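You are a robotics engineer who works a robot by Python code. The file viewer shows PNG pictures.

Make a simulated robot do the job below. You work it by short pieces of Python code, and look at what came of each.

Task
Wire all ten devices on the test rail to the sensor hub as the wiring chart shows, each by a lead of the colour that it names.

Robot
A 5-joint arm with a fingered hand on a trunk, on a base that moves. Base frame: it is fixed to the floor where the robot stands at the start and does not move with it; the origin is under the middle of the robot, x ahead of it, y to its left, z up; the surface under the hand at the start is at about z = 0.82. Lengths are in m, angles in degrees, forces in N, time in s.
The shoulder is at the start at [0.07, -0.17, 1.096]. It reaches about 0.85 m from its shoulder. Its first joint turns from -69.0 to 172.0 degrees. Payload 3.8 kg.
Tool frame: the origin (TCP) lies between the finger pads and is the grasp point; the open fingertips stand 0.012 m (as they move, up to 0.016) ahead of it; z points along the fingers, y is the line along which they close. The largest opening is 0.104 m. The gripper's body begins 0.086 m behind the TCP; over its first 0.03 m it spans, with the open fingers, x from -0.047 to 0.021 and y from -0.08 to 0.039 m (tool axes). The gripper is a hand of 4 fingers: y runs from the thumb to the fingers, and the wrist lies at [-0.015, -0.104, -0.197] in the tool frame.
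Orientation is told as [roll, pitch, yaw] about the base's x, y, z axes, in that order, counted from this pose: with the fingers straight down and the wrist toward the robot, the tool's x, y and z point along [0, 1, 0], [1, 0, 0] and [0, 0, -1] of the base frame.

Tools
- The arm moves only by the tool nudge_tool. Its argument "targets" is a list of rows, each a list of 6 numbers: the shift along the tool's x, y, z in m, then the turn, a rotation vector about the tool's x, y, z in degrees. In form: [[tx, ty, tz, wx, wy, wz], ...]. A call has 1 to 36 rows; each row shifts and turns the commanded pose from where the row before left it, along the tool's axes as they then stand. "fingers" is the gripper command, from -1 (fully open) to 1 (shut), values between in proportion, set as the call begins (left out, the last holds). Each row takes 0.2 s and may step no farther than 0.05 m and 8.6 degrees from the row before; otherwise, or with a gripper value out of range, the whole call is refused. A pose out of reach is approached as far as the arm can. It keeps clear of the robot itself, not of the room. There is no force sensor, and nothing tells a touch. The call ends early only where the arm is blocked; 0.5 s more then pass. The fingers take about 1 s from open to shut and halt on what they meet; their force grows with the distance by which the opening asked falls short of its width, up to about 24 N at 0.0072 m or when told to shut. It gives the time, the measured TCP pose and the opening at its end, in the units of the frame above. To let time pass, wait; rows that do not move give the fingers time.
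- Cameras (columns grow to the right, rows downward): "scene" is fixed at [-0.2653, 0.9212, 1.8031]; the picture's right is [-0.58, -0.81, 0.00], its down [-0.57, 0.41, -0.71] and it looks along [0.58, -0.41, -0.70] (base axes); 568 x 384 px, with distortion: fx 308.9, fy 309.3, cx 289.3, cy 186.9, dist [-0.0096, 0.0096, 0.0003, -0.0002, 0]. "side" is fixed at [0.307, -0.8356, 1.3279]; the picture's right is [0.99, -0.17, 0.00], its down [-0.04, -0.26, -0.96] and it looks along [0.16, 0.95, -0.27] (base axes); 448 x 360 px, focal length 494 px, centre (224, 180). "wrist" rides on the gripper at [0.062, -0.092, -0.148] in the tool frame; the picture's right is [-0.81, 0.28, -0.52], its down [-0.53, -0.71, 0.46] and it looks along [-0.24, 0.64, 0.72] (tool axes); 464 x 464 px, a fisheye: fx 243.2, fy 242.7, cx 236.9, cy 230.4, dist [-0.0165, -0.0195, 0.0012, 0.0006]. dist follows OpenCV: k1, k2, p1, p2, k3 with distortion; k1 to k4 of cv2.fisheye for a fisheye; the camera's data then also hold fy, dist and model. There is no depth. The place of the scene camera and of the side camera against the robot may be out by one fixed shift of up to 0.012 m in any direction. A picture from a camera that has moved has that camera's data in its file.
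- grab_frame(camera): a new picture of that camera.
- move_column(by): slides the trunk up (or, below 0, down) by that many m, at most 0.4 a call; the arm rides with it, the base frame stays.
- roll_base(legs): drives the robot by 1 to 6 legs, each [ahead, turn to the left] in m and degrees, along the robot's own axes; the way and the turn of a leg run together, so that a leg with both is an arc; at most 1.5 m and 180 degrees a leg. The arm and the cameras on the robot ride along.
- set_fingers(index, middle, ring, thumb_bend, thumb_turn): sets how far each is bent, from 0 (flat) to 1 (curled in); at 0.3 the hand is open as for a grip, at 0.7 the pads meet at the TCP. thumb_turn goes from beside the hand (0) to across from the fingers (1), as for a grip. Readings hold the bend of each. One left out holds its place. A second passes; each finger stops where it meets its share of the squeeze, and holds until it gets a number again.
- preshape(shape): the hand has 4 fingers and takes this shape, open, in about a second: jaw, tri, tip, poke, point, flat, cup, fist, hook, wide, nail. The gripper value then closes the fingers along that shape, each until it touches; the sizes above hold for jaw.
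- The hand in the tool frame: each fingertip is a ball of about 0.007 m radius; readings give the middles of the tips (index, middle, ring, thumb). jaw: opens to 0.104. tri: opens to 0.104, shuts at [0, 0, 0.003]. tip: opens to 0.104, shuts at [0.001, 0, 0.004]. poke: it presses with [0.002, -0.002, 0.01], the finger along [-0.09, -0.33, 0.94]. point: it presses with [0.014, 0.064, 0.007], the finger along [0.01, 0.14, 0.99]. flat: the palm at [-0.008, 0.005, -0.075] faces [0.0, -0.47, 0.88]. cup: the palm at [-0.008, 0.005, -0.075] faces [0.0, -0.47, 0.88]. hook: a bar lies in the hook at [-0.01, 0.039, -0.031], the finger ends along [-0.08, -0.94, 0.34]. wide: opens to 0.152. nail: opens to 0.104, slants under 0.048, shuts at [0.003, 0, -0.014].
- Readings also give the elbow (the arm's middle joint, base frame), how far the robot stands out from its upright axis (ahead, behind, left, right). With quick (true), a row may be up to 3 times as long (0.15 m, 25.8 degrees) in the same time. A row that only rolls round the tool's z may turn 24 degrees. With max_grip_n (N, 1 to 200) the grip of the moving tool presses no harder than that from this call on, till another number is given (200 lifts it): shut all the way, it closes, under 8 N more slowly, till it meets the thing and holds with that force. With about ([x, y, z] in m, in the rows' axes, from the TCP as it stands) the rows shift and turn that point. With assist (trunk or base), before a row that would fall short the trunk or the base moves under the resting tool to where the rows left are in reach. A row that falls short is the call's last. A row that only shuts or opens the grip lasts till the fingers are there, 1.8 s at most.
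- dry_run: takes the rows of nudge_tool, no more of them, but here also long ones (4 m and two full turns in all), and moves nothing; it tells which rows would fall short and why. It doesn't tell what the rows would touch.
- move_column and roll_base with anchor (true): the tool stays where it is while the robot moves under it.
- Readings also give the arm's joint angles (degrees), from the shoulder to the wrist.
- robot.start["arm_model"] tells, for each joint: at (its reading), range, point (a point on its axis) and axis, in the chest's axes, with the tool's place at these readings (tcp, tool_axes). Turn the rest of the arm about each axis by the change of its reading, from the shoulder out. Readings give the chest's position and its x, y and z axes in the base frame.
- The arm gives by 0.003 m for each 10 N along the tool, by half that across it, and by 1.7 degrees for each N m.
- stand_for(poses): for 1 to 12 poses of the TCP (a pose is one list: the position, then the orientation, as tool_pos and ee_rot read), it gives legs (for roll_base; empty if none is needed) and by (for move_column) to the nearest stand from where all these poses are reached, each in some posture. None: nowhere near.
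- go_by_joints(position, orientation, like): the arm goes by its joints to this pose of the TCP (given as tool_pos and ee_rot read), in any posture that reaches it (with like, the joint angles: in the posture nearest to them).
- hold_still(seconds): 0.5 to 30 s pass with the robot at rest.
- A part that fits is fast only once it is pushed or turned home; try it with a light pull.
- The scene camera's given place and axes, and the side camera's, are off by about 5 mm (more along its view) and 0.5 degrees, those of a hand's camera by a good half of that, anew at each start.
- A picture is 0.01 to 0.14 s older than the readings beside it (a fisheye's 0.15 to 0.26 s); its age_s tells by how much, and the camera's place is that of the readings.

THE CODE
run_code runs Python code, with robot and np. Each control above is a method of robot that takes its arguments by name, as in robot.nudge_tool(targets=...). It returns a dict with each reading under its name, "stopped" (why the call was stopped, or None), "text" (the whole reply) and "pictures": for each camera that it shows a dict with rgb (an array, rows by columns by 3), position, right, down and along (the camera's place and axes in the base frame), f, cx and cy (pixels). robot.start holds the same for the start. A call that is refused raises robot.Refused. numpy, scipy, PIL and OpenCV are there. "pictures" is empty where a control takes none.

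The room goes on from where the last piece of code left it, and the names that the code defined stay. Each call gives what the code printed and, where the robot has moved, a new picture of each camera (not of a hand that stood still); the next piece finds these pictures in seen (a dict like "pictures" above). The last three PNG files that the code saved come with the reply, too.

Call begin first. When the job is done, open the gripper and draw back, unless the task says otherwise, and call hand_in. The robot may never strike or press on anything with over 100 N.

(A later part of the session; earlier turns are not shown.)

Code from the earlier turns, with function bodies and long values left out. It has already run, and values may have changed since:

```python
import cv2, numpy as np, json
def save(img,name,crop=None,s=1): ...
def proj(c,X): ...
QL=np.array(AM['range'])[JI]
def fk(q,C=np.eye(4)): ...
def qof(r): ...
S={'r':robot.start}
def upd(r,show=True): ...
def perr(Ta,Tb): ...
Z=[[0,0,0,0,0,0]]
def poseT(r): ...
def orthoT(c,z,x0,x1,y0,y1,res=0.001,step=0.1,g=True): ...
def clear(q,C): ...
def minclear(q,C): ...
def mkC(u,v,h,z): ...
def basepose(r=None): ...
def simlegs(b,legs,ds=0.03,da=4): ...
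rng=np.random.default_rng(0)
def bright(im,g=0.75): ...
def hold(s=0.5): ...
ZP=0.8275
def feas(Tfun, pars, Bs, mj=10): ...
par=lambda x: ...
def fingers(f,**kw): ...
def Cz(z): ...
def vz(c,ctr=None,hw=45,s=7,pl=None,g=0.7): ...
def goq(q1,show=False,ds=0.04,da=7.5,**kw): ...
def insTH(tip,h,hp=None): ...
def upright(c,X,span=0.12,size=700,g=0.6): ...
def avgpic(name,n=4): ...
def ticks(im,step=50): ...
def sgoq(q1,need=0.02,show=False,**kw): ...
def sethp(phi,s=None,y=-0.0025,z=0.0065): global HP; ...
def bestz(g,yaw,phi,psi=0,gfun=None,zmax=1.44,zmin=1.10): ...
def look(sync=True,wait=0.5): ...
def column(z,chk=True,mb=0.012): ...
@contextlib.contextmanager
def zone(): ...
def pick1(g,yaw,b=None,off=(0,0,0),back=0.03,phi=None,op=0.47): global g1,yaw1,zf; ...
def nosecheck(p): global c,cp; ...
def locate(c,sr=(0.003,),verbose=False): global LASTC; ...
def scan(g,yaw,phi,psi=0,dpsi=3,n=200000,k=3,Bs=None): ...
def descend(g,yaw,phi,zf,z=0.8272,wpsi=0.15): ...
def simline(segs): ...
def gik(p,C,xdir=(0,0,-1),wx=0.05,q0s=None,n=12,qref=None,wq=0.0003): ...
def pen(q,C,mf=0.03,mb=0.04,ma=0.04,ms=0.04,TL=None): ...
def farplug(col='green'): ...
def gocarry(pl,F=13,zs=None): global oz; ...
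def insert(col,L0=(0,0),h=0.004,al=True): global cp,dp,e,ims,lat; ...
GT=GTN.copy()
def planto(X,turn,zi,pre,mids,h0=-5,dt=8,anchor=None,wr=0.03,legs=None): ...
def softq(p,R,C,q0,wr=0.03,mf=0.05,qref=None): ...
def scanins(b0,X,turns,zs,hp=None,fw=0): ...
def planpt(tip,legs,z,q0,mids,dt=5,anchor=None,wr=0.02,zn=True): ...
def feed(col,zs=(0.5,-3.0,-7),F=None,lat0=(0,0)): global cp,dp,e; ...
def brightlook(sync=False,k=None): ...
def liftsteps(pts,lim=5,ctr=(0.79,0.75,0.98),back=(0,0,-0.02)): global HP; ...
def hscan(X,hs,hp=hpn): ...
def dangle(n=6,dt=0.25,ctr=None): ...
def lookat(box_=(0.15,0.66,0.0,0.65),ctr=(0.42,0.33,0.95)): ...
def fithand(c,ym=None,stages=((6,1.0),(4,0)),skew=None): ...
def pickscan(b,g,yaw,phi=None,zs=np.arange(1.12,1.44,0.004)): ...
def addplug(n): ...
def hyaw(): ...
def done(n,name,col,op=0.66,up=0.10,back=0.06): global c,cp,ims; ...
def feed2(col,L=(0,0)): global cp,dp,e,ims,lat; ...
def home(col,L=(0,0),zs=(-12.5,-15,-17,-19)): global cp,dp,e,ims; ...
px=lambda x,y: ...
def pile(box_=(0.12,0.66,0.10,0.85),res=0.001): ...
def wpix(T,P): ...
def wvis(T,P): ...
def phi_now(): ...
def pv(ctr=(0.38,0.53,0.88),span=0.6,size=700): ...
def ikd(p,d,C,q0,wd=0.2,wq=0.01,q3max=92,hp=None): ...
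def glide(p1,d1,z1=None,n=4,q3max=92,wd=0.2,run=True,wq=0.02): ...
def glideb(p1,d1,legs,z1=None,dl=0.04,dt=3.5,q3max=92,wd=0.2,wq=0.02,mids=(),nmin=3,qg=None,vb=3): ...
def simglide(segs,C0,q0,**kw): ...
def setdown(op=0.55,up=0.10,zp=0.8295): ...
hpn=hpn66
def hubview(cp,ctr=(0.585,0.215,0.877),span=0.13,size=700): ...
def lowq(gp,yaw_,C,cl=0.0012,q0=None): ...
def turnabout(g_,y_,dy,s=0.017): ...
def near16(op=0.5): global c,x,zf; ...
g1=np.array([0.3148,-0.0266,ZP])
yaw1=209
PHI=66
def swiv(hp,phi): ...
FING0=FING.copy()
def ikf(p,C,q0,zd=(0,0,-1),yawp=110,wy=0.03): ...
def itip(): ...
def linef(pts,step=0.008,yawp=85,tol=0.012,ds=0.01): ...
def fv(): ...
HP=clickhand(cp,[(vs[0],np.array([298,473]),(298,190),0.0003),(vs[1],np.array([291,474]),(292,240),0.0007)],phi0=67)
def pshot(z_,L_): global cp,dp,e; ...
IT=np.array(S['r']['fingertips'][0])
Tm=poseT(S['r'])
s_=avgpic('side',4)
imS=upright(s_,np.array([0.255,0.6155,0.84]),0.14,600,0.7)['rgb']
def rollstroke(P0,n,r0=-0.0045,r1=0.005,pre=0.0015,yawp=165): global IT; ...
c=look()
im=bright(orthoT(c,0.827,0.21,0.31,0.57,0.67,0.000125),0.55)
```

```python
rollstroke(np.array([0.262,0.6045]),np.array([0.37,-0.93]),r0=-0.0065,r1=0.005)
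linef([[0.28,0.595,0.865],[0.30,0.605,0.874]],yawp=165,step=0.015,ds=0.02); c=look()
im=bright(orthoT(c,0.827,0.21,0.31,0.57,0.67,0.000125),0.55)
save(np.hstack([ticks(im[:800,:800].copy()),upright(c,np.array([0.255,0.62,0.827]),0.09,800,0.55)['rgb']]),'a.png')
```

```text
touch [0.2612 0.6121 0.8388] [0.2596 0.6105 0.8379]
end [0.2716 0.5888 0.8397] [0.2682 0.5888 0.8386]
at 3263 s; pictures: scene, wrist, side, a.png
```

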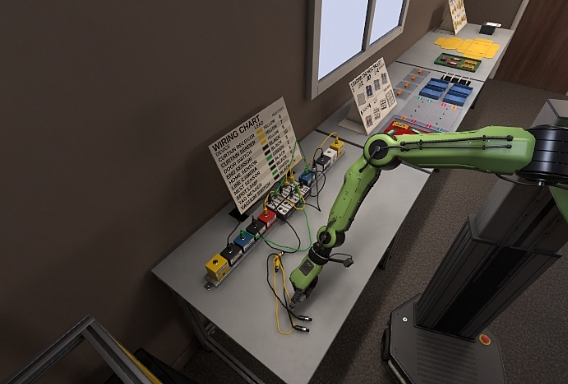

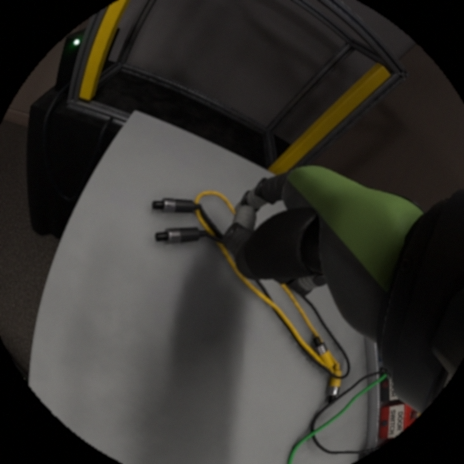

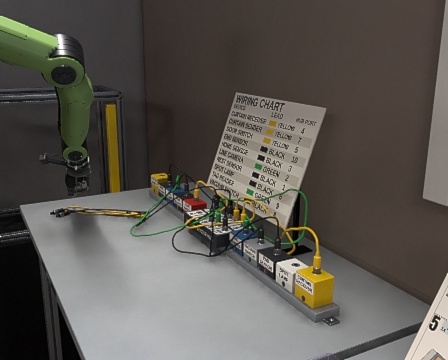

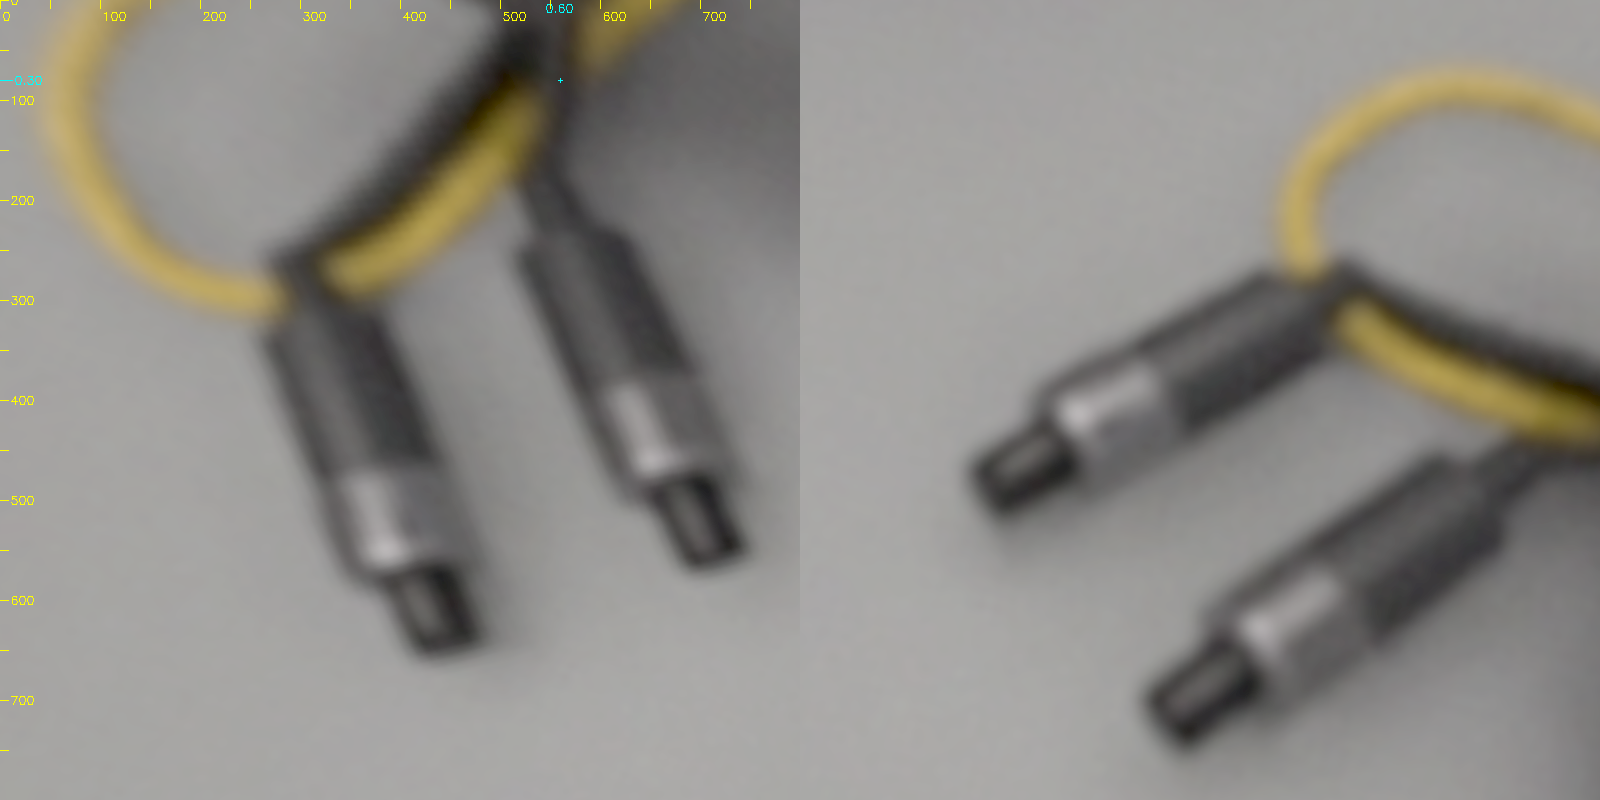

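```python
IT=np.array(S['r']['fingertips'][0])
linef([[0.2635,0.609,0.86]],yawp=165,step=0.015,ds=0.02); hold(0.5)
linef([[0.2635,0.609,0.84],[0.2635,0.609,0.8295]],yawp=165,step=0.005); hold(0.5); print((poseT(S['r'])@np.r_[S['r']['fingertips'][0],1])[:3])
linef([[0.272,0.592,0.8295],[0.277,0.572,0.8295]],yawp=165,step=0.004); hold(0.5)
linef([[0.276,0.576,0.84],[0.276,0.576,0.87]],yawp=165,step=0.008)
linef([[0.34,0.56,0.90]],yawp=165,step=0.015,ds=0.02); c=look()
im=bright(orthoT(c,0.825,0.21,0.53,0.40,0.70,0.0003),0.55); save(im,'a.png')
save(pile((0.15,0.56,0.35,0.75),0.0005),'b.png')
```

```text
trunk moved 0.0038000000000000256
[0.2644 0.607  0.8305]
at 3275 s; pictures: scene, wrist, side, a.png, b.png
```

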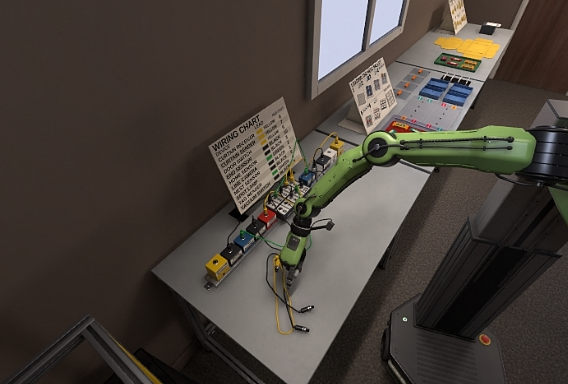

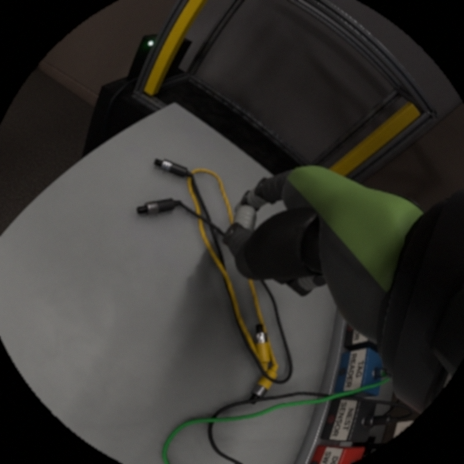

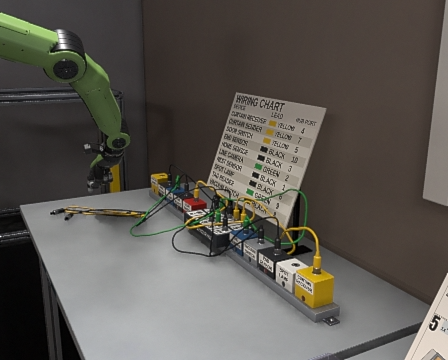

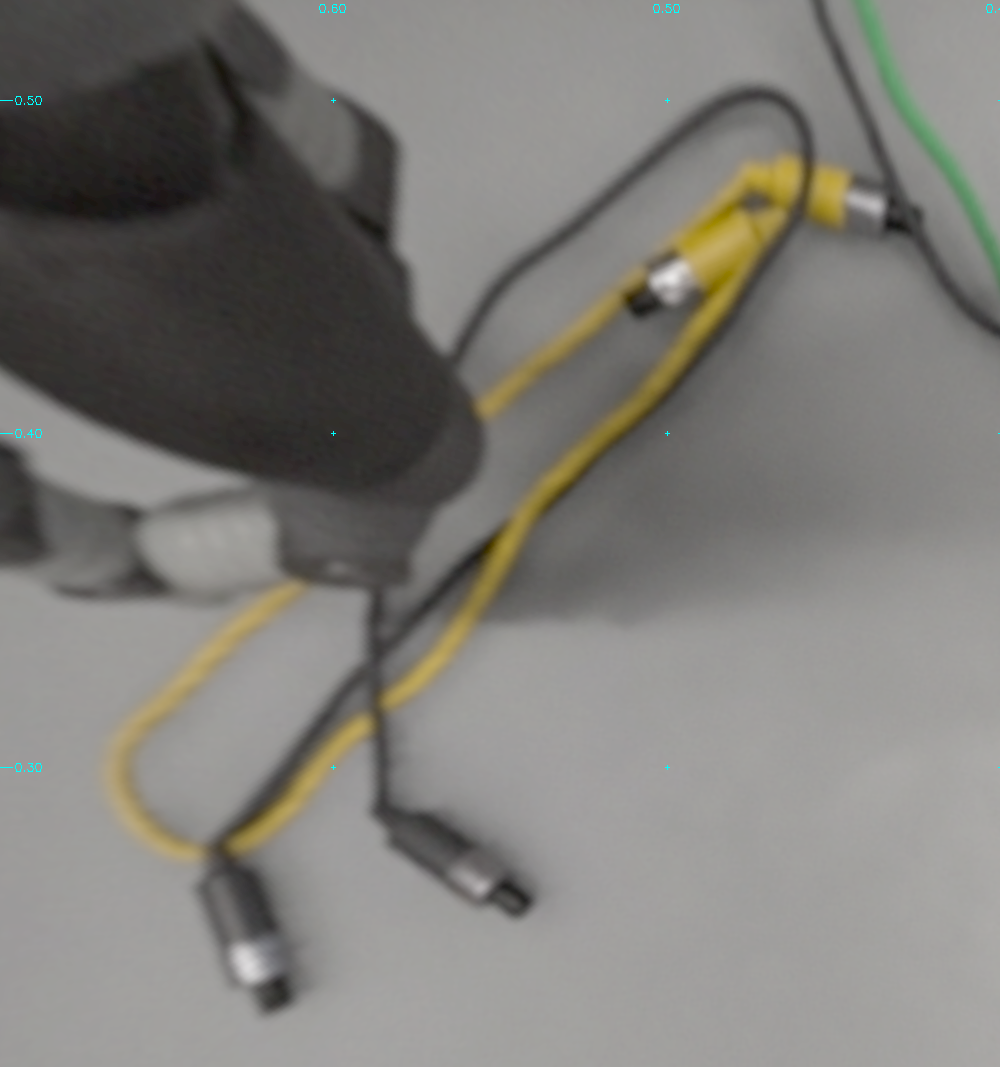

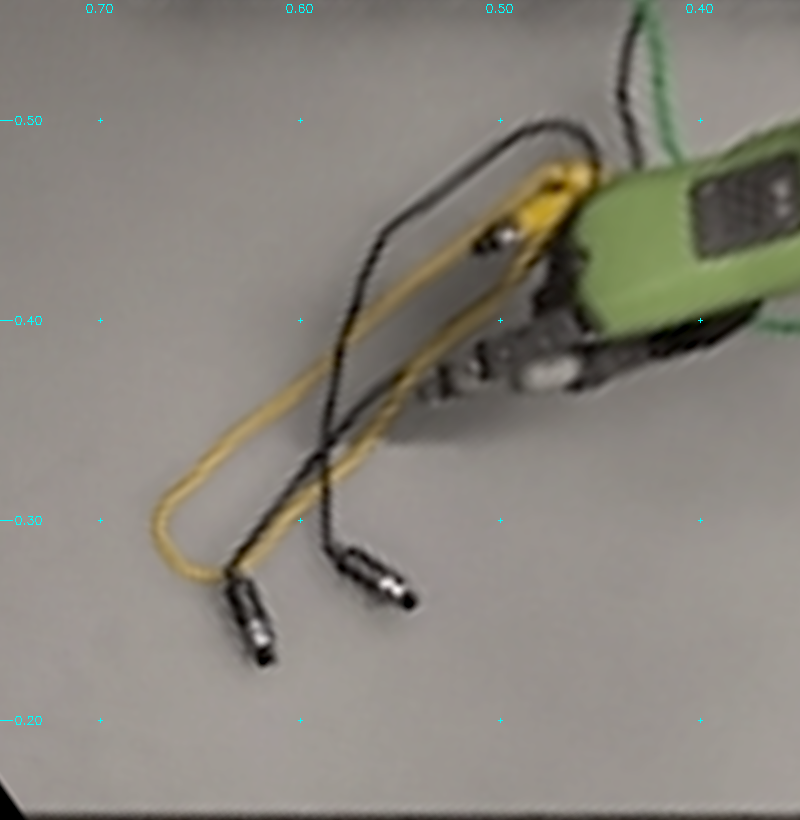

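```python
IT=np.array(S['r']['fingertips'][0])
linef([[0.255,0.605,0.865]],yawp=165,step=0.015,ds=0.02); hold(0.5)
linef([[0.255,0.605,0.84],[0.255,0.605,0.8295]],yawp=165,step=0.006)
linef([[0.251,0.618,0.8295],[0.250,0.638,0.8295]],yawp=165,step=0.004); hold(0.5)
linef([[0.250,0.635,0.84],[0.250,0.635,0.86],[0.286,0.544,0.86]],yawp=165,step=0.012,ds=0.015); hold(0.5)
linef([[0.286,0.544,0.84],[0.286,0.544,0.8295]],yawp=165,step=0.006)
linef([[0.277,0.548,0.8295],[0.265,0.555,0.8295],[0.255,0.566,0.8295]],yawp=165,step=0.004); hold(0.5)
linef([[0.256,0.563,0.84],[0.256,0.563,0.87]],yawp=165,step=0.008)
linef([[0.32,0.57,0.89]],yawp=165,step=0.015,ds=0.02); c=look()
im=bright(orthoT(c,0.827,0.20,0.36,0.53,0.69,0.0002),0.55); save(ticks(im.copy()),'a.png')
```

```text
Traceback (most recent call last):
  File "code504", line 6, in <module>
    linef([[0.250,0.635,0.84],[0.250,0.635,0.86],[0.286,0.544,0.86]],yawp=165,step=0.012,ds=0.015); hold(0.5)
    ~~~~~^^^^^^^^^^^^^^^^^^^^^^^^^^^^^^^^^^^^^^^^^^^^^^^^^^^^^^^^^^^^^^^^^^^^^^^^^^^^^^^^^^^^^^^^^
  File "code459", line 7, in linef
    qn,cs=ikf(p0+(p-p0)*k/n,S['C'],q,yawp=yawp); assert cs<5,(cs,qn); qs+=qsteps(q,qn,ds,4); q=qn
                                                        ^^^^
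AssertionError: (np.float64(5.165371108029639), array([ 40.8925,  38.454 ,   6.    , -81.5398, 131.1381]))
at 3284 s; pictures: scene, wrist, side
```

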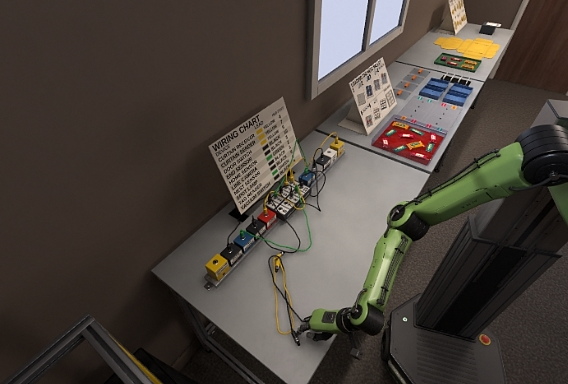

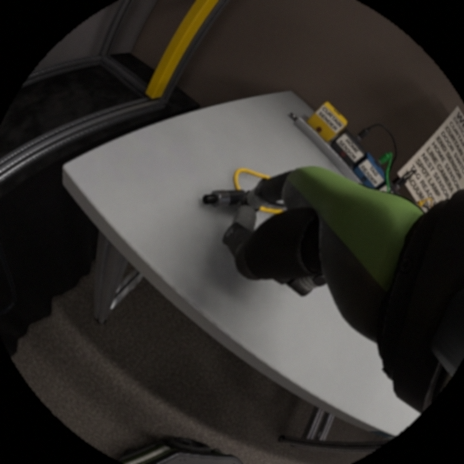

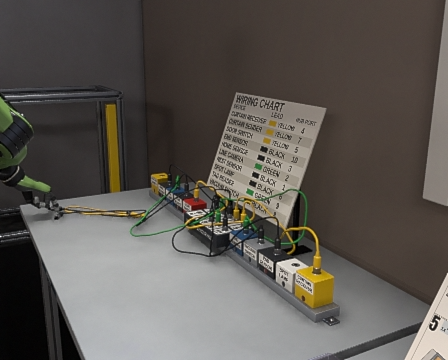

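```python
print(S['q'].round(1),qof(S['r']).round(1),S['C'][2,3],itip(),S['Tc'][:3,2].round(2),S['Tc'][:3,0].round(2)); print(clear(S['q'],S['C'])); print(perr(S['Tc'],poseT(S['r'])).round(1),S['r']['fingertips'])
imS=upright(avgpic('side',4),np.array([0.25,0.62,0.85]),0.25,600,0.7)['rgb']
column(min(S['C'][2,3]+0.08,1.484),False)
save(np.hstack([imS,cv2.resize(pile((0.15,0.55,0.35,0.75),0.0005),(600,600))]),'a.png')
```

```text
[ -3.7  38.2  70.7 -71.8  97.2] [ -4.3  38.5  71.8 -72.4  97.5] 1.4029 [0.25   0.638  0.8295] [ 0.03  0.   -1.  ] [-0.24  0.97 -0.  ]
{'f': (np.float64(0.002445202883970139), 'table'), 'b': (np.float64(0.07948755286103999), 'table'), 'a': (np.float64(0.159126034748986), 'table'), 's': np.float64(0.17547128311406562)}
[-0.4 -0.  -2.1 -0.1 -0.3  0.1] [[0.0143, 0.0621, 0.0001], [-0.0104, -0.0068, -0.0574], [-0.0253, -0.0097, -0.0629], [0.0179, 0.0317, -0.0279]]
at 3286 s; pictures: scene, wrist, side, a.png
```

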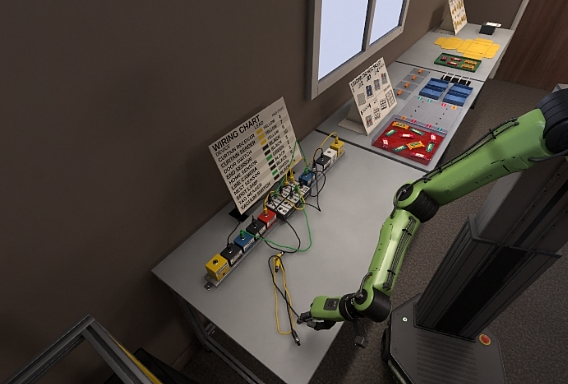

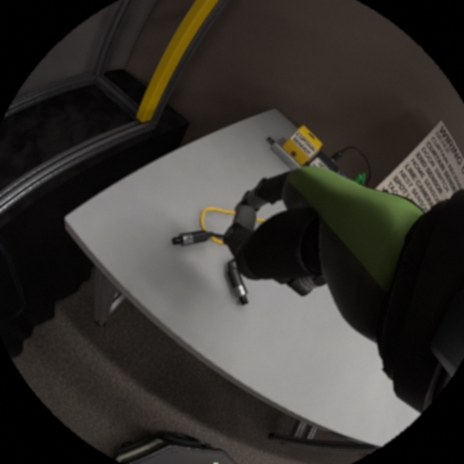

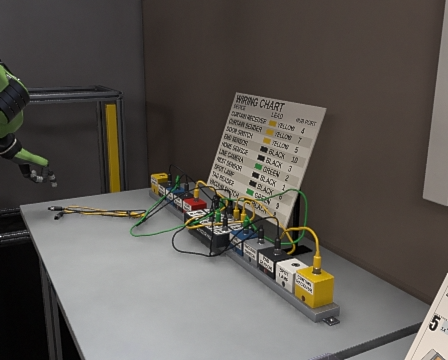

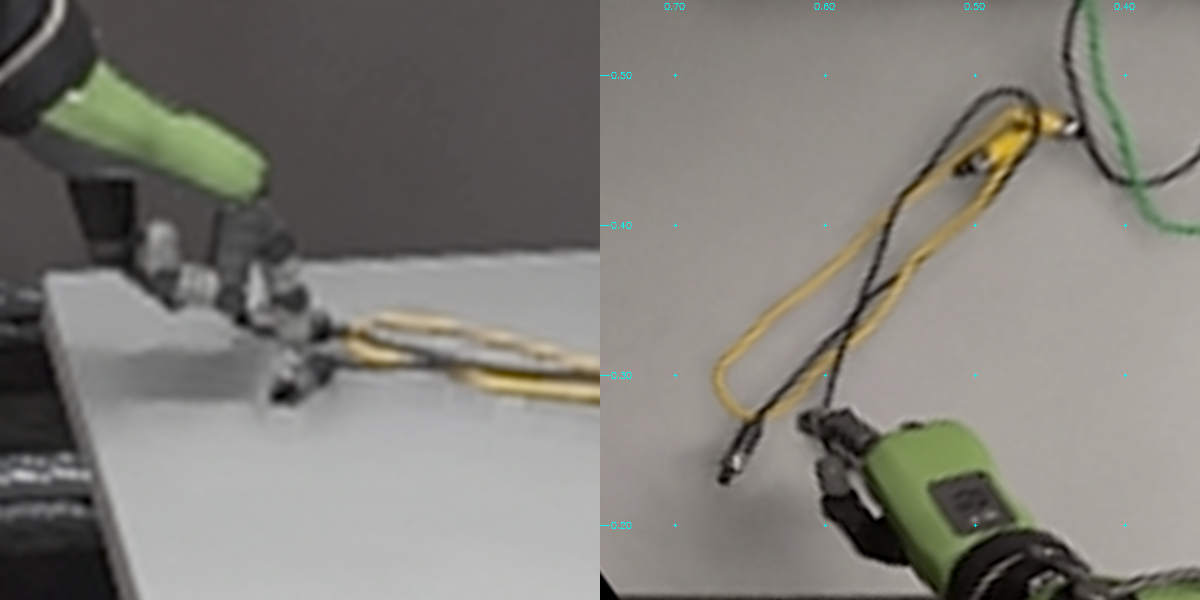

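```python
q,cs=ikf(np.array([0.32,0.57,0.8285]),Cz(1.35),np.array([-47,67,80,-12,92.]),yawp=165); print(q.round(0),cs)
with zone(): sgoq(q,0.04)
column(1.40); c=look(); print(itip())
im=bright(orthoT(c,0.827,0.20,0.36,0.53,0.69,0.0002),0.55); save(ticks(im.copy()),'a.png')
```

```text
[-57.  73.  85. -26. 120.] 0.20439344983893992
[0.3204 0.5704 0.8785]
at 3290 s; pictures: scene, wrist, side, a.png
```

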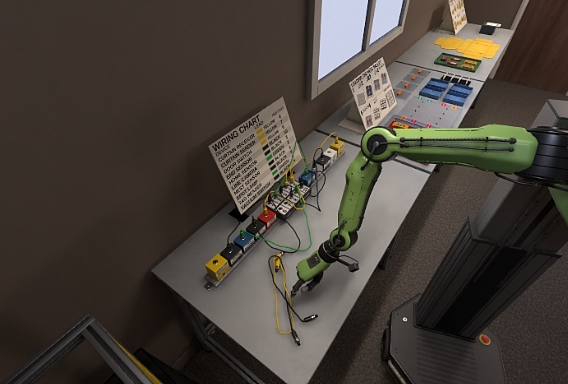

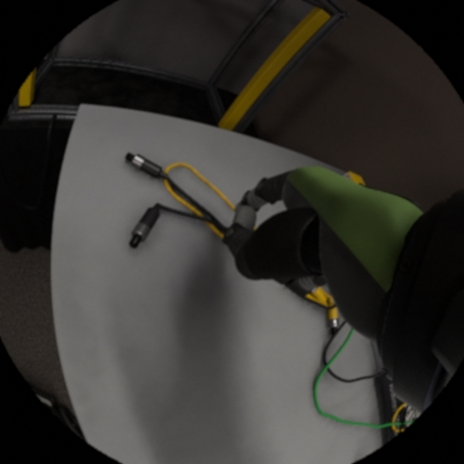

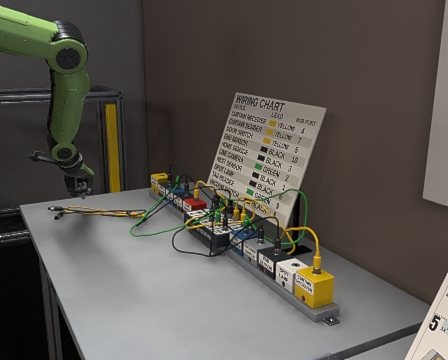

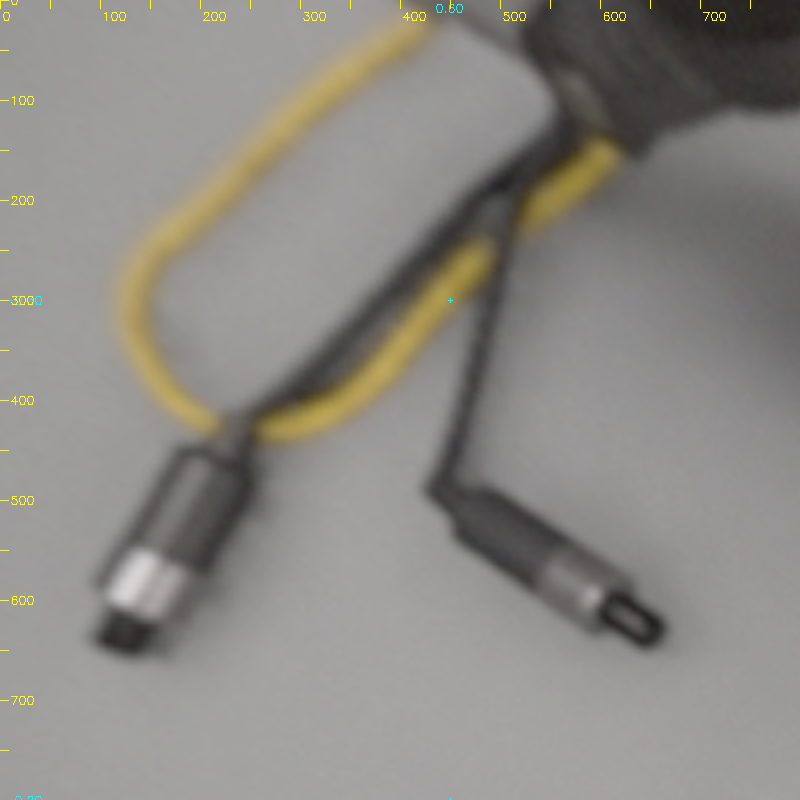

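```python
IT=np.array(S['r']['fingertips'][0]); column(1.385)
q,cs=ikf(np.array([0.259,0.558,0.8295]),Cz(1.345),S['q'],yawp=175); print(q.round(0),cs); goq(q,ds=0.015); column(1.36,False); column(1.345,False); hold(0.5); print(itip())
linef([[0.247,0.563,0.8295],[0.235,0.572,0.8295],[0.225,0.586,0.8295]],yawp=178,step=0.004); hold(0.5)
linef([[0.226,0.582,0.8295]],yawp=178,step=0.004); column(1.40,False)
q,cs=ikf(np.array([0.30,0.57,0.8285]),Cz(1.35),S['q'],yawp=165); goq(q,ds=0.02); c=look()
im=bright(orthoT(c,0.827,0.18,0.34,0.53,0.69,0.0002),0.55); save(ticks(im.copy()),'a.png')
```

```text
[-58.  73.  99. -41. 123.] 0.4996735379348967
[0.259  0.558  0.8297]
at 3303 s; pictures: scene, wrist, side, a.png
```

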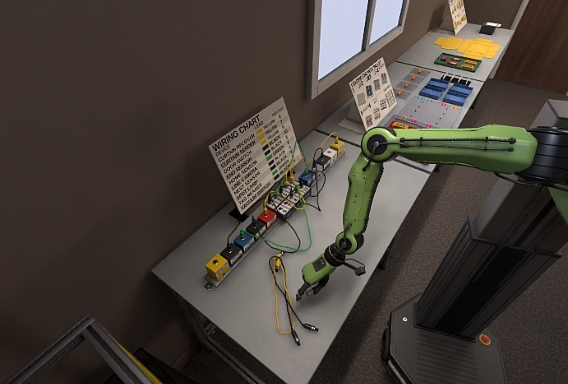

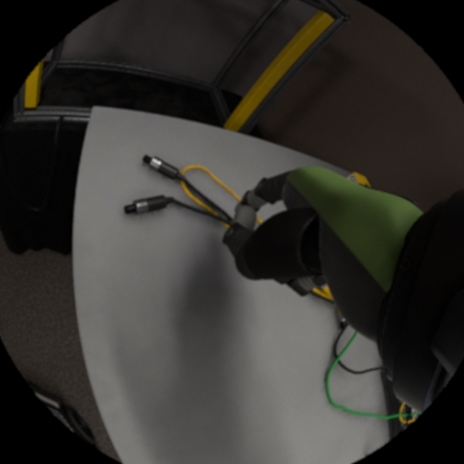

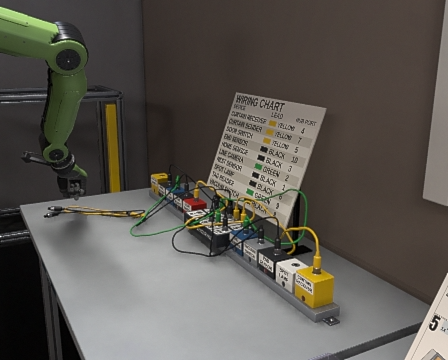

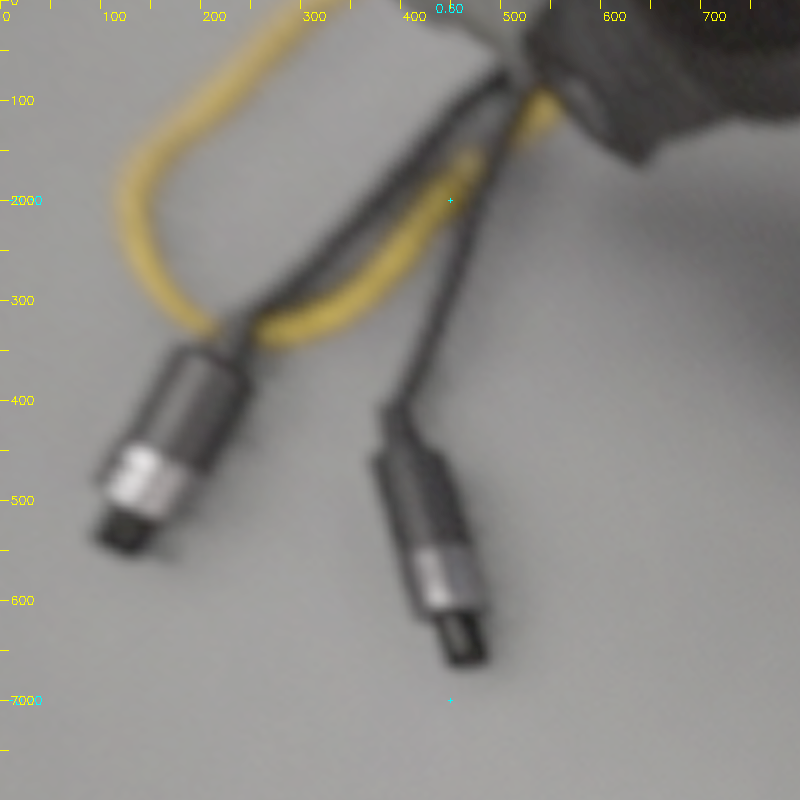

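```python
column(1.46,False); FING=FING0; upd(robot.preshape(shape='nail'),False); fingers(0.5)
g=np.array([0.239,0.6055,ZP]); yaw=196
b0=basepose()
for tn in (0,4,8,12):
    for fw in (0,0.04,0.08):
        pickscan(simlegs(b0,[[0,tn],[fw,0]])[-1],g,yaw,68)
```

```text
open 0.0253 tips [[0.0025, 0.0187, -0.0144], [-0.0094, -0.0034, -0.0467]] [0.0021, -0.0209, -0.015]
[ -0.22   0.1  110.28] z 1.208 psi -1.3 [-50.  85.  58.  47. 102.] jm 16
[ -0.23   0.14 110.28] z 1.232 psi 1.2 [-53.  83.  57.  48. 100.] jm 13
[ -0.25   0.17 110.28] z 1.252 psi 2.2 [-55.  79.  56.  49.  96.] jm 11
[ -0.22   0.1  114.28] z 1.228 psi -1.6 [-50.  80.  53.  49. 100.] jm 16
[ -0.24   0.14 114.28] z 1.248 psi -1.3 [-51.  76.  51.  52.  96.] jm 15
[ -0.25   0.17 114.28] z 1.264 psi -2.1 [-51.  72.  47.  55.  91.] jm 15
[ -0.22   0.1  118.28] z 1.244 psi -1.5 [-50.  75.  47.  52.  98.] jm 16
[ -0.24   0.13 118.28] z 1.256 psi 0.7 [-52.  73.  45.  55.  96.] jm 14
[ -0.26   0.17 118.28] z 1.268 psi -1.9 [-51.  68.  40.  60.  91.] jm 14
[ -0.22   0.1  122.28] z 1.256 psi -1.1 [-49.  71.  41.  56.  97.] jm 15
[ -0.24   0.13 122.28] z 1.264 psi -1.1 [-50.  68.  37.  60.  94.] jm 12
[ -0.26   0.17 122.28] z 1.264 psi 1.4 [-53.  67.  34.  64.  93.] jm 10
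at 3308 s; pictures: scene, wrist, side
```

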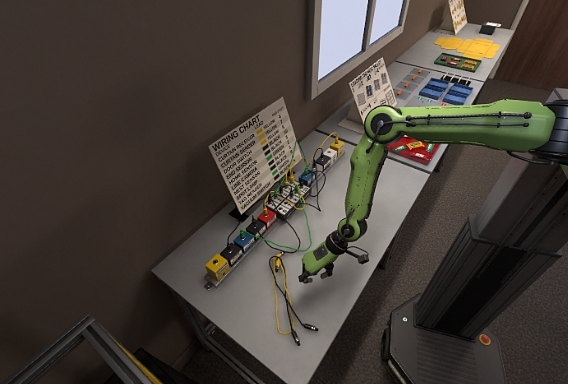

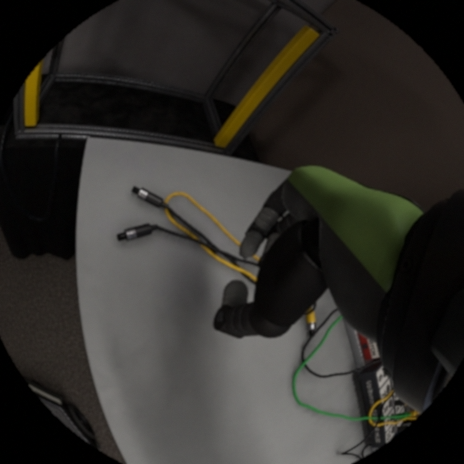

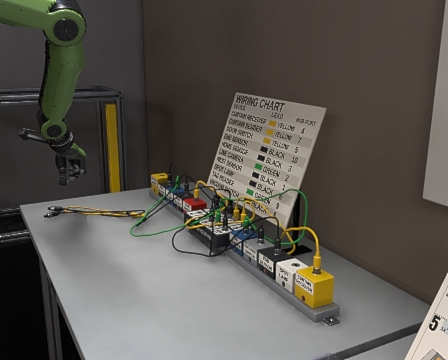

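```python
print(hpn, GT)
zf,q0=bestz(g,yaw,PHI,0); print(zf,q0)
```

```text
{'tip': array([ 0.033 , -0.0047,  0.    ]), 'd': array([ 0.9168, -0.085 ,  0.3892])} [ 0.003  -0.0005 -0.0148]
z 1.200 psi -1.5 [-49.  85.  56.  50. 104.]
1.2000000000000002 [-49.3164  85.4591  56.4064  49.7728 103.6272]
at 3308 s; pictures: none, as the robot has not moved
```

```python
simglide([((0.27,0.59,1.0),(-0.85,-0.2,0.5),1.34),((0.31,0.56,1.2),(-0.5,0,0.85),1.44),((0.35,0.53,1.35),(-0.2,0,1),1.48),((0.35,0.52,1.49),(-0.1,0,1),1.48)],Cz(zf+0.04),q0)
```

```text
z 1.27 [-36.  74.  47.  61.  99.] [0.247 0.602 0.901] [-0.94 -0.31  0.13] clr 0.040
z 1.29 [-24.  66.  35.  73.  99.] [0.255 0.598 0.934] [-0.93 -0.28  0.26] clr 0.067
z 1.32 [-16.  62.  25.  81. 103.] [0.262 0.594 0.967] [-0.89 -0.23  0.38] clr 0.095
z 1.34 [-11.  60.  17.  87. 108.] [0.27 0.59 1.  ] [-0.85 -0.19  0.49] clr 0.123
z 1.36 [-14.  63.  18.  88. 120.] [0.28  0.582 1.05 ] [-0.78 -0.15  0.6 ] clr 0.158
z 1.39 [-15.  65.  16.  92. 130.] [0.29  0.575 1.1  ] [-0.71 -0.09  0.7 ] clr 0.175
z 1.42 [-23.  71.  19.  92. 142.] [0.3   0.568 1.15 ] [-0.66  0.03  0.75] clr 0.209
z 1.44 [-33.  77.  21.  93. 152.] [0.31  0.561 1.199] [-0.68  0.17  0.72] clr 0.246
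z 1.45 [-42.  84.  20.  96. 156.] [0.321 0.556 1.234] [-0.76  0.24  0.6 ] clr 0.265
z 1.46 [-42.  86.  14. 100. 156.] [0.333 0.552 1.269] [-0.77  0.24  0.59] clr 0.284
z 1.47 [-39.  86.   8. 104. 157.] [0.345 0.547 1.306] [-0.76  0.23  0.6 ] clr 0.280
z 1.48 [-40.  88.   6. 106. 158.] [0.347 0.547 1.335] [-0.78  0.25  0.57] clr 0.279
z 1.48 [-35.  89.   6. 106. 156.] [0.34  0.563 1.356] [-0.79  0.15  0.59] clr 0.282
z 1.48 [-25.  89.   6. 110. 160.] [0.325 0.571 1.392] [-0.7   0.06  0.71] clr 0.284
z 1.48 [-12.  89.   6. 111. 161.] [0.318 0.583 1.437] [-0.63 -0.1   0.77] clr 0.285
z 1.48 [  5.  89.   6. 111. 162.] [0.316 0.586 1.496] [-0.54 -0.3   0.78] clr 0.285
at 3308 s; pictures: none, as the robot has not moved
```

```python
for p_,z_ in (((0.30,0.56,1.10),1.20),((0.30,0.56,1.10),1.28),((0.34,0.53,1.25),1.35),((0.36,0.52,1.38),1.48),((0.36,0.52,1.49),1.48)):
    q,cs=ikd(np.array(p_),(0,0,-1),Cz(z_),np.array([9,77,96,-80,4.])); T=fk(q,Cz(z_)); print(p_,z_,q.round(0),'%.2f'%cs,(T[:3,:3]@hpn['d']).round(2),T[:3,2].round(2),'%.3f'%minclear(q,Cz(z_)))
```

```text
(0.3, 0.56, 1.1) 1.2 [ -25.   89.  102. -111.  -21.] 2906.46 [ 0.45 -0.8  -0.4 ] [ 0.84 -0.25  0.48] 0.184
(0.3, 0.56, 1.1) 1.28 [ -40.   89.  107. -106.  -10.] 1421.91 [ 0.54 -0.76 -0.36] [ 0.89 -0.09  0.45] 0.201
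(0.34, 0.53, 1.25) 1.35 [ -30.   89.   90. -111.  -22.] 3350.50 [ 0.34 -0.9  -0.29] [ 0.72 -0.36  0.59] 0.285
(0.36, 0.52, 1.38) 1.48 [ -32.   88.   85. -111.  -22.] 3131.25 [ 0.28 -0.92 -0.28] [ 0.66 -0.41  0.63] 0.285
(0.36, 0.52, 1.49) 1.48 [  10.   89.   77. -111.  -28.] 4078.50 [ 0.03 -0.62 -0.79] [ 0.67 -0.74  0.11] 0.285
at 3308 s; pictures: none, as the robot has not moved
```

```python
b0=basepose()
for tip_ in ((0.38,0.52,1.20),(0.38,0.52,1.33),(0.38,0.50,1.43)):
  for hd in (85,92,100,108):
    zs=np.array([1.2,1.3,1.4,1.48]); Bs=np.tile(np.r_[b0[:2],hd,0],(len(zs),1)); Bs[:,3]=zs
    hs,q=feas(lambda h:insTH(np.array(tip_),h,hpn),np.arange(-100,100,4),Bs,mj=4)
    print(tip_,hd,[(float(z),int(h),qq.round(0).tolist()) for z,h,qq in zip(zs,hs,q) if not np.isnan(h)])
print(QL)
for hd in (70,80,90,100):
  for p_ in ((0.35,0.52,1.30),(0.35,0.52,1.48)):
    C_=mkC(b0[0],b0[1],hd,1.48); best=None
    for k in range(12):
        q0_=QL[:,0]+rng.random(5)*(QL[:,1]-QL[:,0]); q,cs=ikd(np.array(p_),(0,0,1),C_,q0_,wq=0.001)
        if best is None or cs<best[1]: best=(q,cs)
    T=fk(best[0],C_); print(hd,p_,best[0].round(0),'%.1f'%best[1],(T[:3,:3]@hpn['d']).round(2),T[:3,2].round(2))
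```

```text
(0.38, 0.52, 1.2) 85 [(1.2, -13, [45.0, 56.0, 112.0, -102.0, -34.0]), (1.3, -13, [23.0, 62.0, 116.0, -94.0, -14.0]), (1.4, -4, [-4.0, 74.0, 116.0, -76.0, 11.0])]
(0.38, 0.52, 1.2) 92 [(1.2, -23, [38.0, 69.0, 110.0, -108.0, -22.0]), (1.3, -27, [17.0, 72.0, 112.0, -106.0, -1.0]), (1.4, -22, [-5.0, 76.0, 112.0, -96.0, 19.0]), (1.48, 89, [-25.0, 82.0, 46.0, 81.0, -4.0])]
(0.38, 0.52, 1.2) 100 [(1.48, -35, [-16.0, 74.0, 101.0, -101.0, 35.0])]
(0.38, 0.52, 1.2) 108 []
(0.38, 0.52, 1.33) 85 [(1.2, -4, [74.0, 47.0, 101.0, -106.0, -60.0]), (1.3, -11, [52.0, 54.0, 111.0, -103.0, -40.0]), (1.4, -14, [30.0, 60.0, 115.0, -97.0, -20.0]), (1.48, -11, [11.0, 66.0, 116.0, -88.0, -4.0])]
(0.38, 0.52, 1.33) 92 [(1.2, -9, [71.0, 58.0, 102.0, -107.0, -55.0]), (1.3, -21, [45.0, 67.0, 109.0, -108.0, -29.0]), (1.4, -27, [23.0, 72.0, 111.0, -107.0, -6.0]), (1.48, -26, [7.0, 74.0, 112.0, -102.0, 9.0])]
(0.38, 0.52, 1.33) 100 [(1.2, -18, [64.0, 73.0, 101.0, -109.0, -46.0])]
(0.38, 0.52, 1.33) 108 []
(0.38, 0.5, 1.43) 85 [(1.2, 4, [97.0, 41.0, 88.0, -108.0, -76.0]), (1.3, -6, [73.0, 49.0, 104.0, -108.0, -59.0]), (1.4, -14, [50.0, 57.0, 113.0, -106.0, -38.0]), (1.48, -17, [32.0, 62.0, 117.0, -103.0, -21.0])]
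(0.38, 0.5, 1.43) 92 [(1.2, 3, [98.0, 50.0, 89.0, -109.0, -78.0]), (1.3, -12, [70.0, 61.0, 104.0, -110.0, -54.0])]
(0.38, 0.5, 1.43) 100 [(1.2, 3, [100.0, 59.0, 90.0, -110.0, -81.0])]
(0.38, 0.5, 1.43) 108 []
[[ -66.  170.]
 [ -23.  147.]
 [   2.  144.]
 [-115.  115.]
 [-172.  172.]]
70 (0.35, 0.52, 1.3) [  5.  44.  84.  20. 154.] 0.0 [-0. -0.  1.] [-0.44  0.81  0.39]
70 (0.35, 0.52, 1.48) [ 12.  62.  99.   4. 168.] 1.9 [-0.09 -0.03  0.99] [-0.48  0.79  0.37]
80 (0.35, 0.52, 1.3) [  1.  58.  63.  54. 168.] 0.1 [-0.02 -0.01  1.  ] [-0.73  0.56  0.38]
80 (0.35, 0.52, 1.48) [   8.   75.   70.   57. -168.] 0.1 [0.01 0.01 1.  ] [-0.83  0.39  0.4 ]
90 (0.35, 0.52, 1.3) [  2.  63.  38.  83. 168.] 3.3 [-0.1  -0.08  0.99] [-0.87  0.36  0.33]
90 (0.35, 0.52, 1.48) [  10.   78.   45.   88. -164.] 0.0 [-0.  0.  1.] [-0.91  0.13  0.39]
100 (0.35, 0.52, 1.3) [-18.  77.  26.  95. 168.] 56.2 [-0.39  0.2   0.9 ] [-0.97  0.23 -0.04]
100 (0.35, 0.52, 1.48) [  2.  87.  21. 104. 168.] 427.6 [-0.49 -0.18  0.86] [-0.98  0.16 -0.07]
at 3308 s; pictures: none, as the robot has not moved
```

```python
pick1(g,yaw,None,op=0.4,back=0.02)
```

```text
open 0.0308 tips [[0.0019, 0.0219, -0.0146], [-0.0094, -0.0034, -0.0467]] [0.0023, -0.0236, -0.0154]
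z 1.200 psi -1.5 [-49.  85.  56.  50. 104.]
plug [  0.2407   0.6039 195.6015] rms 7.7
shift [ 1.7 -1.6  0. ] -0.4 hover q [-40.  77.  50.  54.  94.] pick q [-51.  87.  56.  50. 105.] [ 0.6 -0.1  0. ] {'f': -0.0, 'b': 0.043, 'a': 0.12, 's': 0.284}
at 3314 s; pictures: scene, wrist, side, p.png
```

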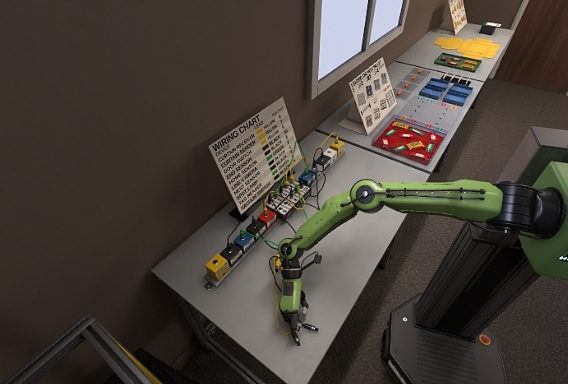

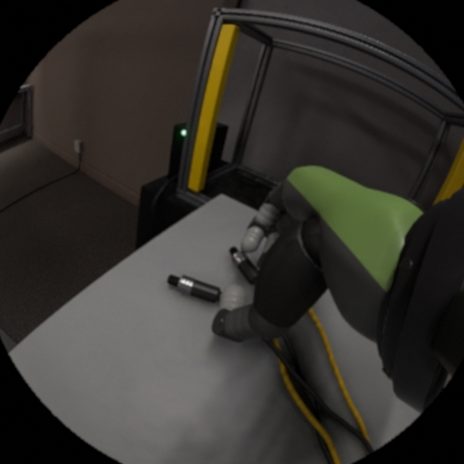

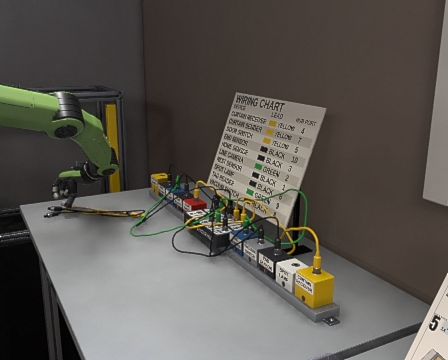

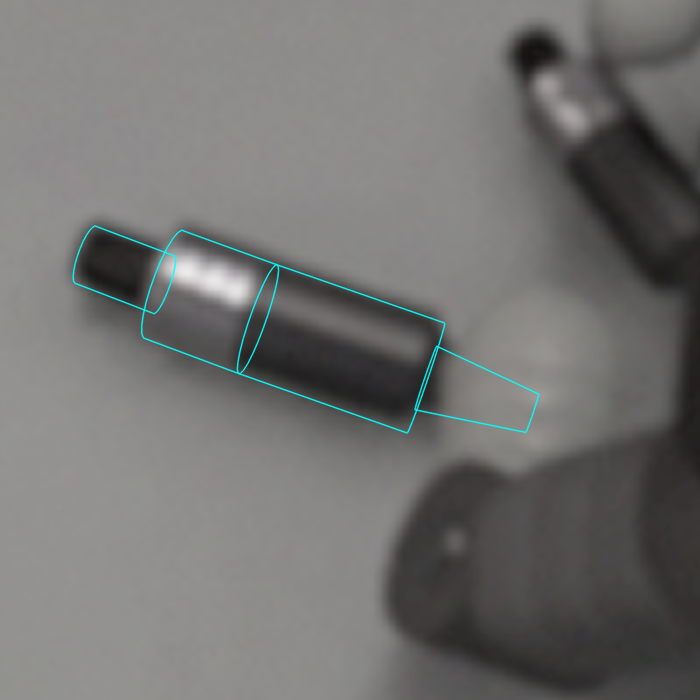

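```python
near16(0.5)
descend(g1,yaw1,PHI,zf,z=0.829)
c=look(); save(vz(c,proj(c,g1),60,6,par([g1[0],g1[1],yaw1])),'a.png')
```

```text
open 0.0261 tips [[0.001, 0.0201, -0.0138], [-0.0094, -0.0034, -0.0467]] [0.002, -0.0213, -0.0147]
z 1.200 psi 0.7 [-51.  87.  56.  50. 105.]
[ 0.6 -0.1  0. ]
[  0.2402   0.6045 197.3622] 8.689155809774839
e [ 0.3 -0.4  0.3]
stopped None tips [0.829  0.8301] lag [2.5 1.3 2.3]
at 3321 s; pictures: scene, wrist, side, p.png, a.png
```

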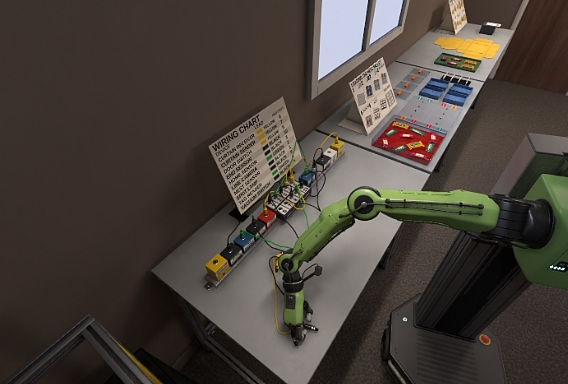

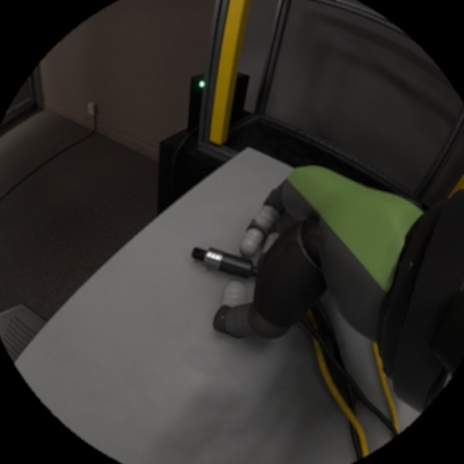

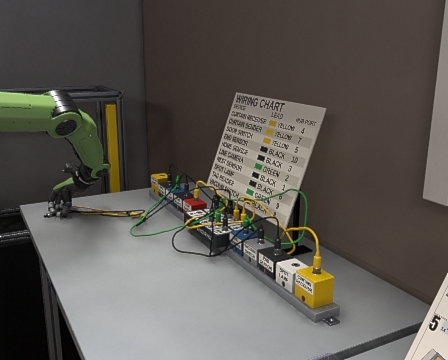

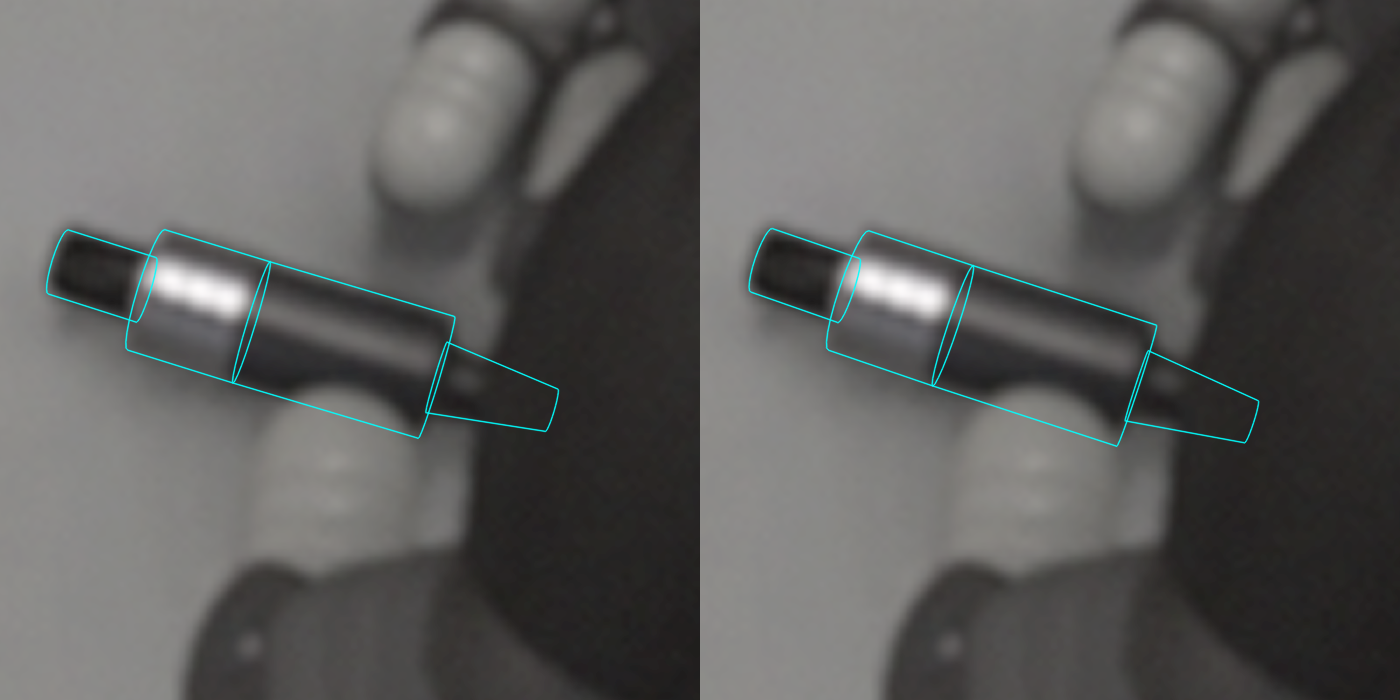

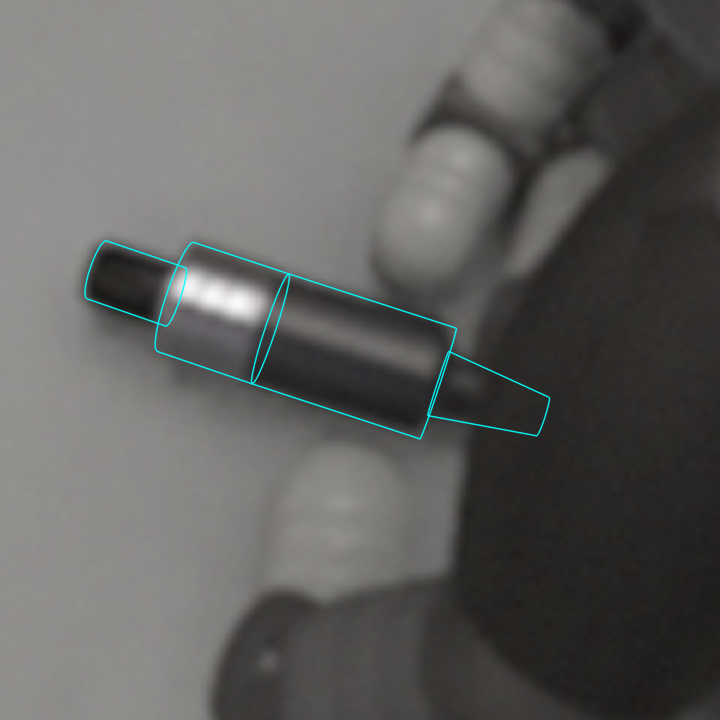

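```python
def grip2(lift=0.04,F=13,phi=68):
    global HP,c
    fingers(1.0,max_grip_n=5); hold(1.0); print(S['r']['opening'])
    c=look(); imB=vz(c,proj(c,g1),32,6,par([g1[0],g1[1],yaw1]))
    robot.nudge_tool(targets=Z,fingers=1.0,max_grip_n=9); column(S['C'][2,3]+0.008,False); robot.nudge_tool(targets=Z,fingers=1.0,max_grip_n=F); column(S['C'][2,3]+lift,False)
    sethp(phi,0.036,-0.001,-0.014); c=look(); HP,im=fithand(c); save(np.hstack([imB,im]),'a.png'); print(S['r']['opening'],S['r']['fingertips'])
grip2(0.035)
```

```text
open 0.0095 tips [[0.0038, 0.0109, -0.0126], [-0.0095, -0.0037, -0.0524]] [0.0027, -0.014, -0.0153]
0.0093
hand fit tip [ 0.0342 -0.0013  0.0058] phi 62.6 skew 0.0 pinch at s=0.0374 y=-0.0013 z=-0.0114 rms 9.1 tips z -0.0132 -0.0150 sep 0.0251
0.0083 [[0.0031, 0.0113, -0.0132], [-0.0088, -0.0021, -0.0572], [-0.0248, -0.0041, -0.0645], [0.0023, -0.0138, -0.015]]
at 3328 s; pictures: scene, wrist, side, a.png
```

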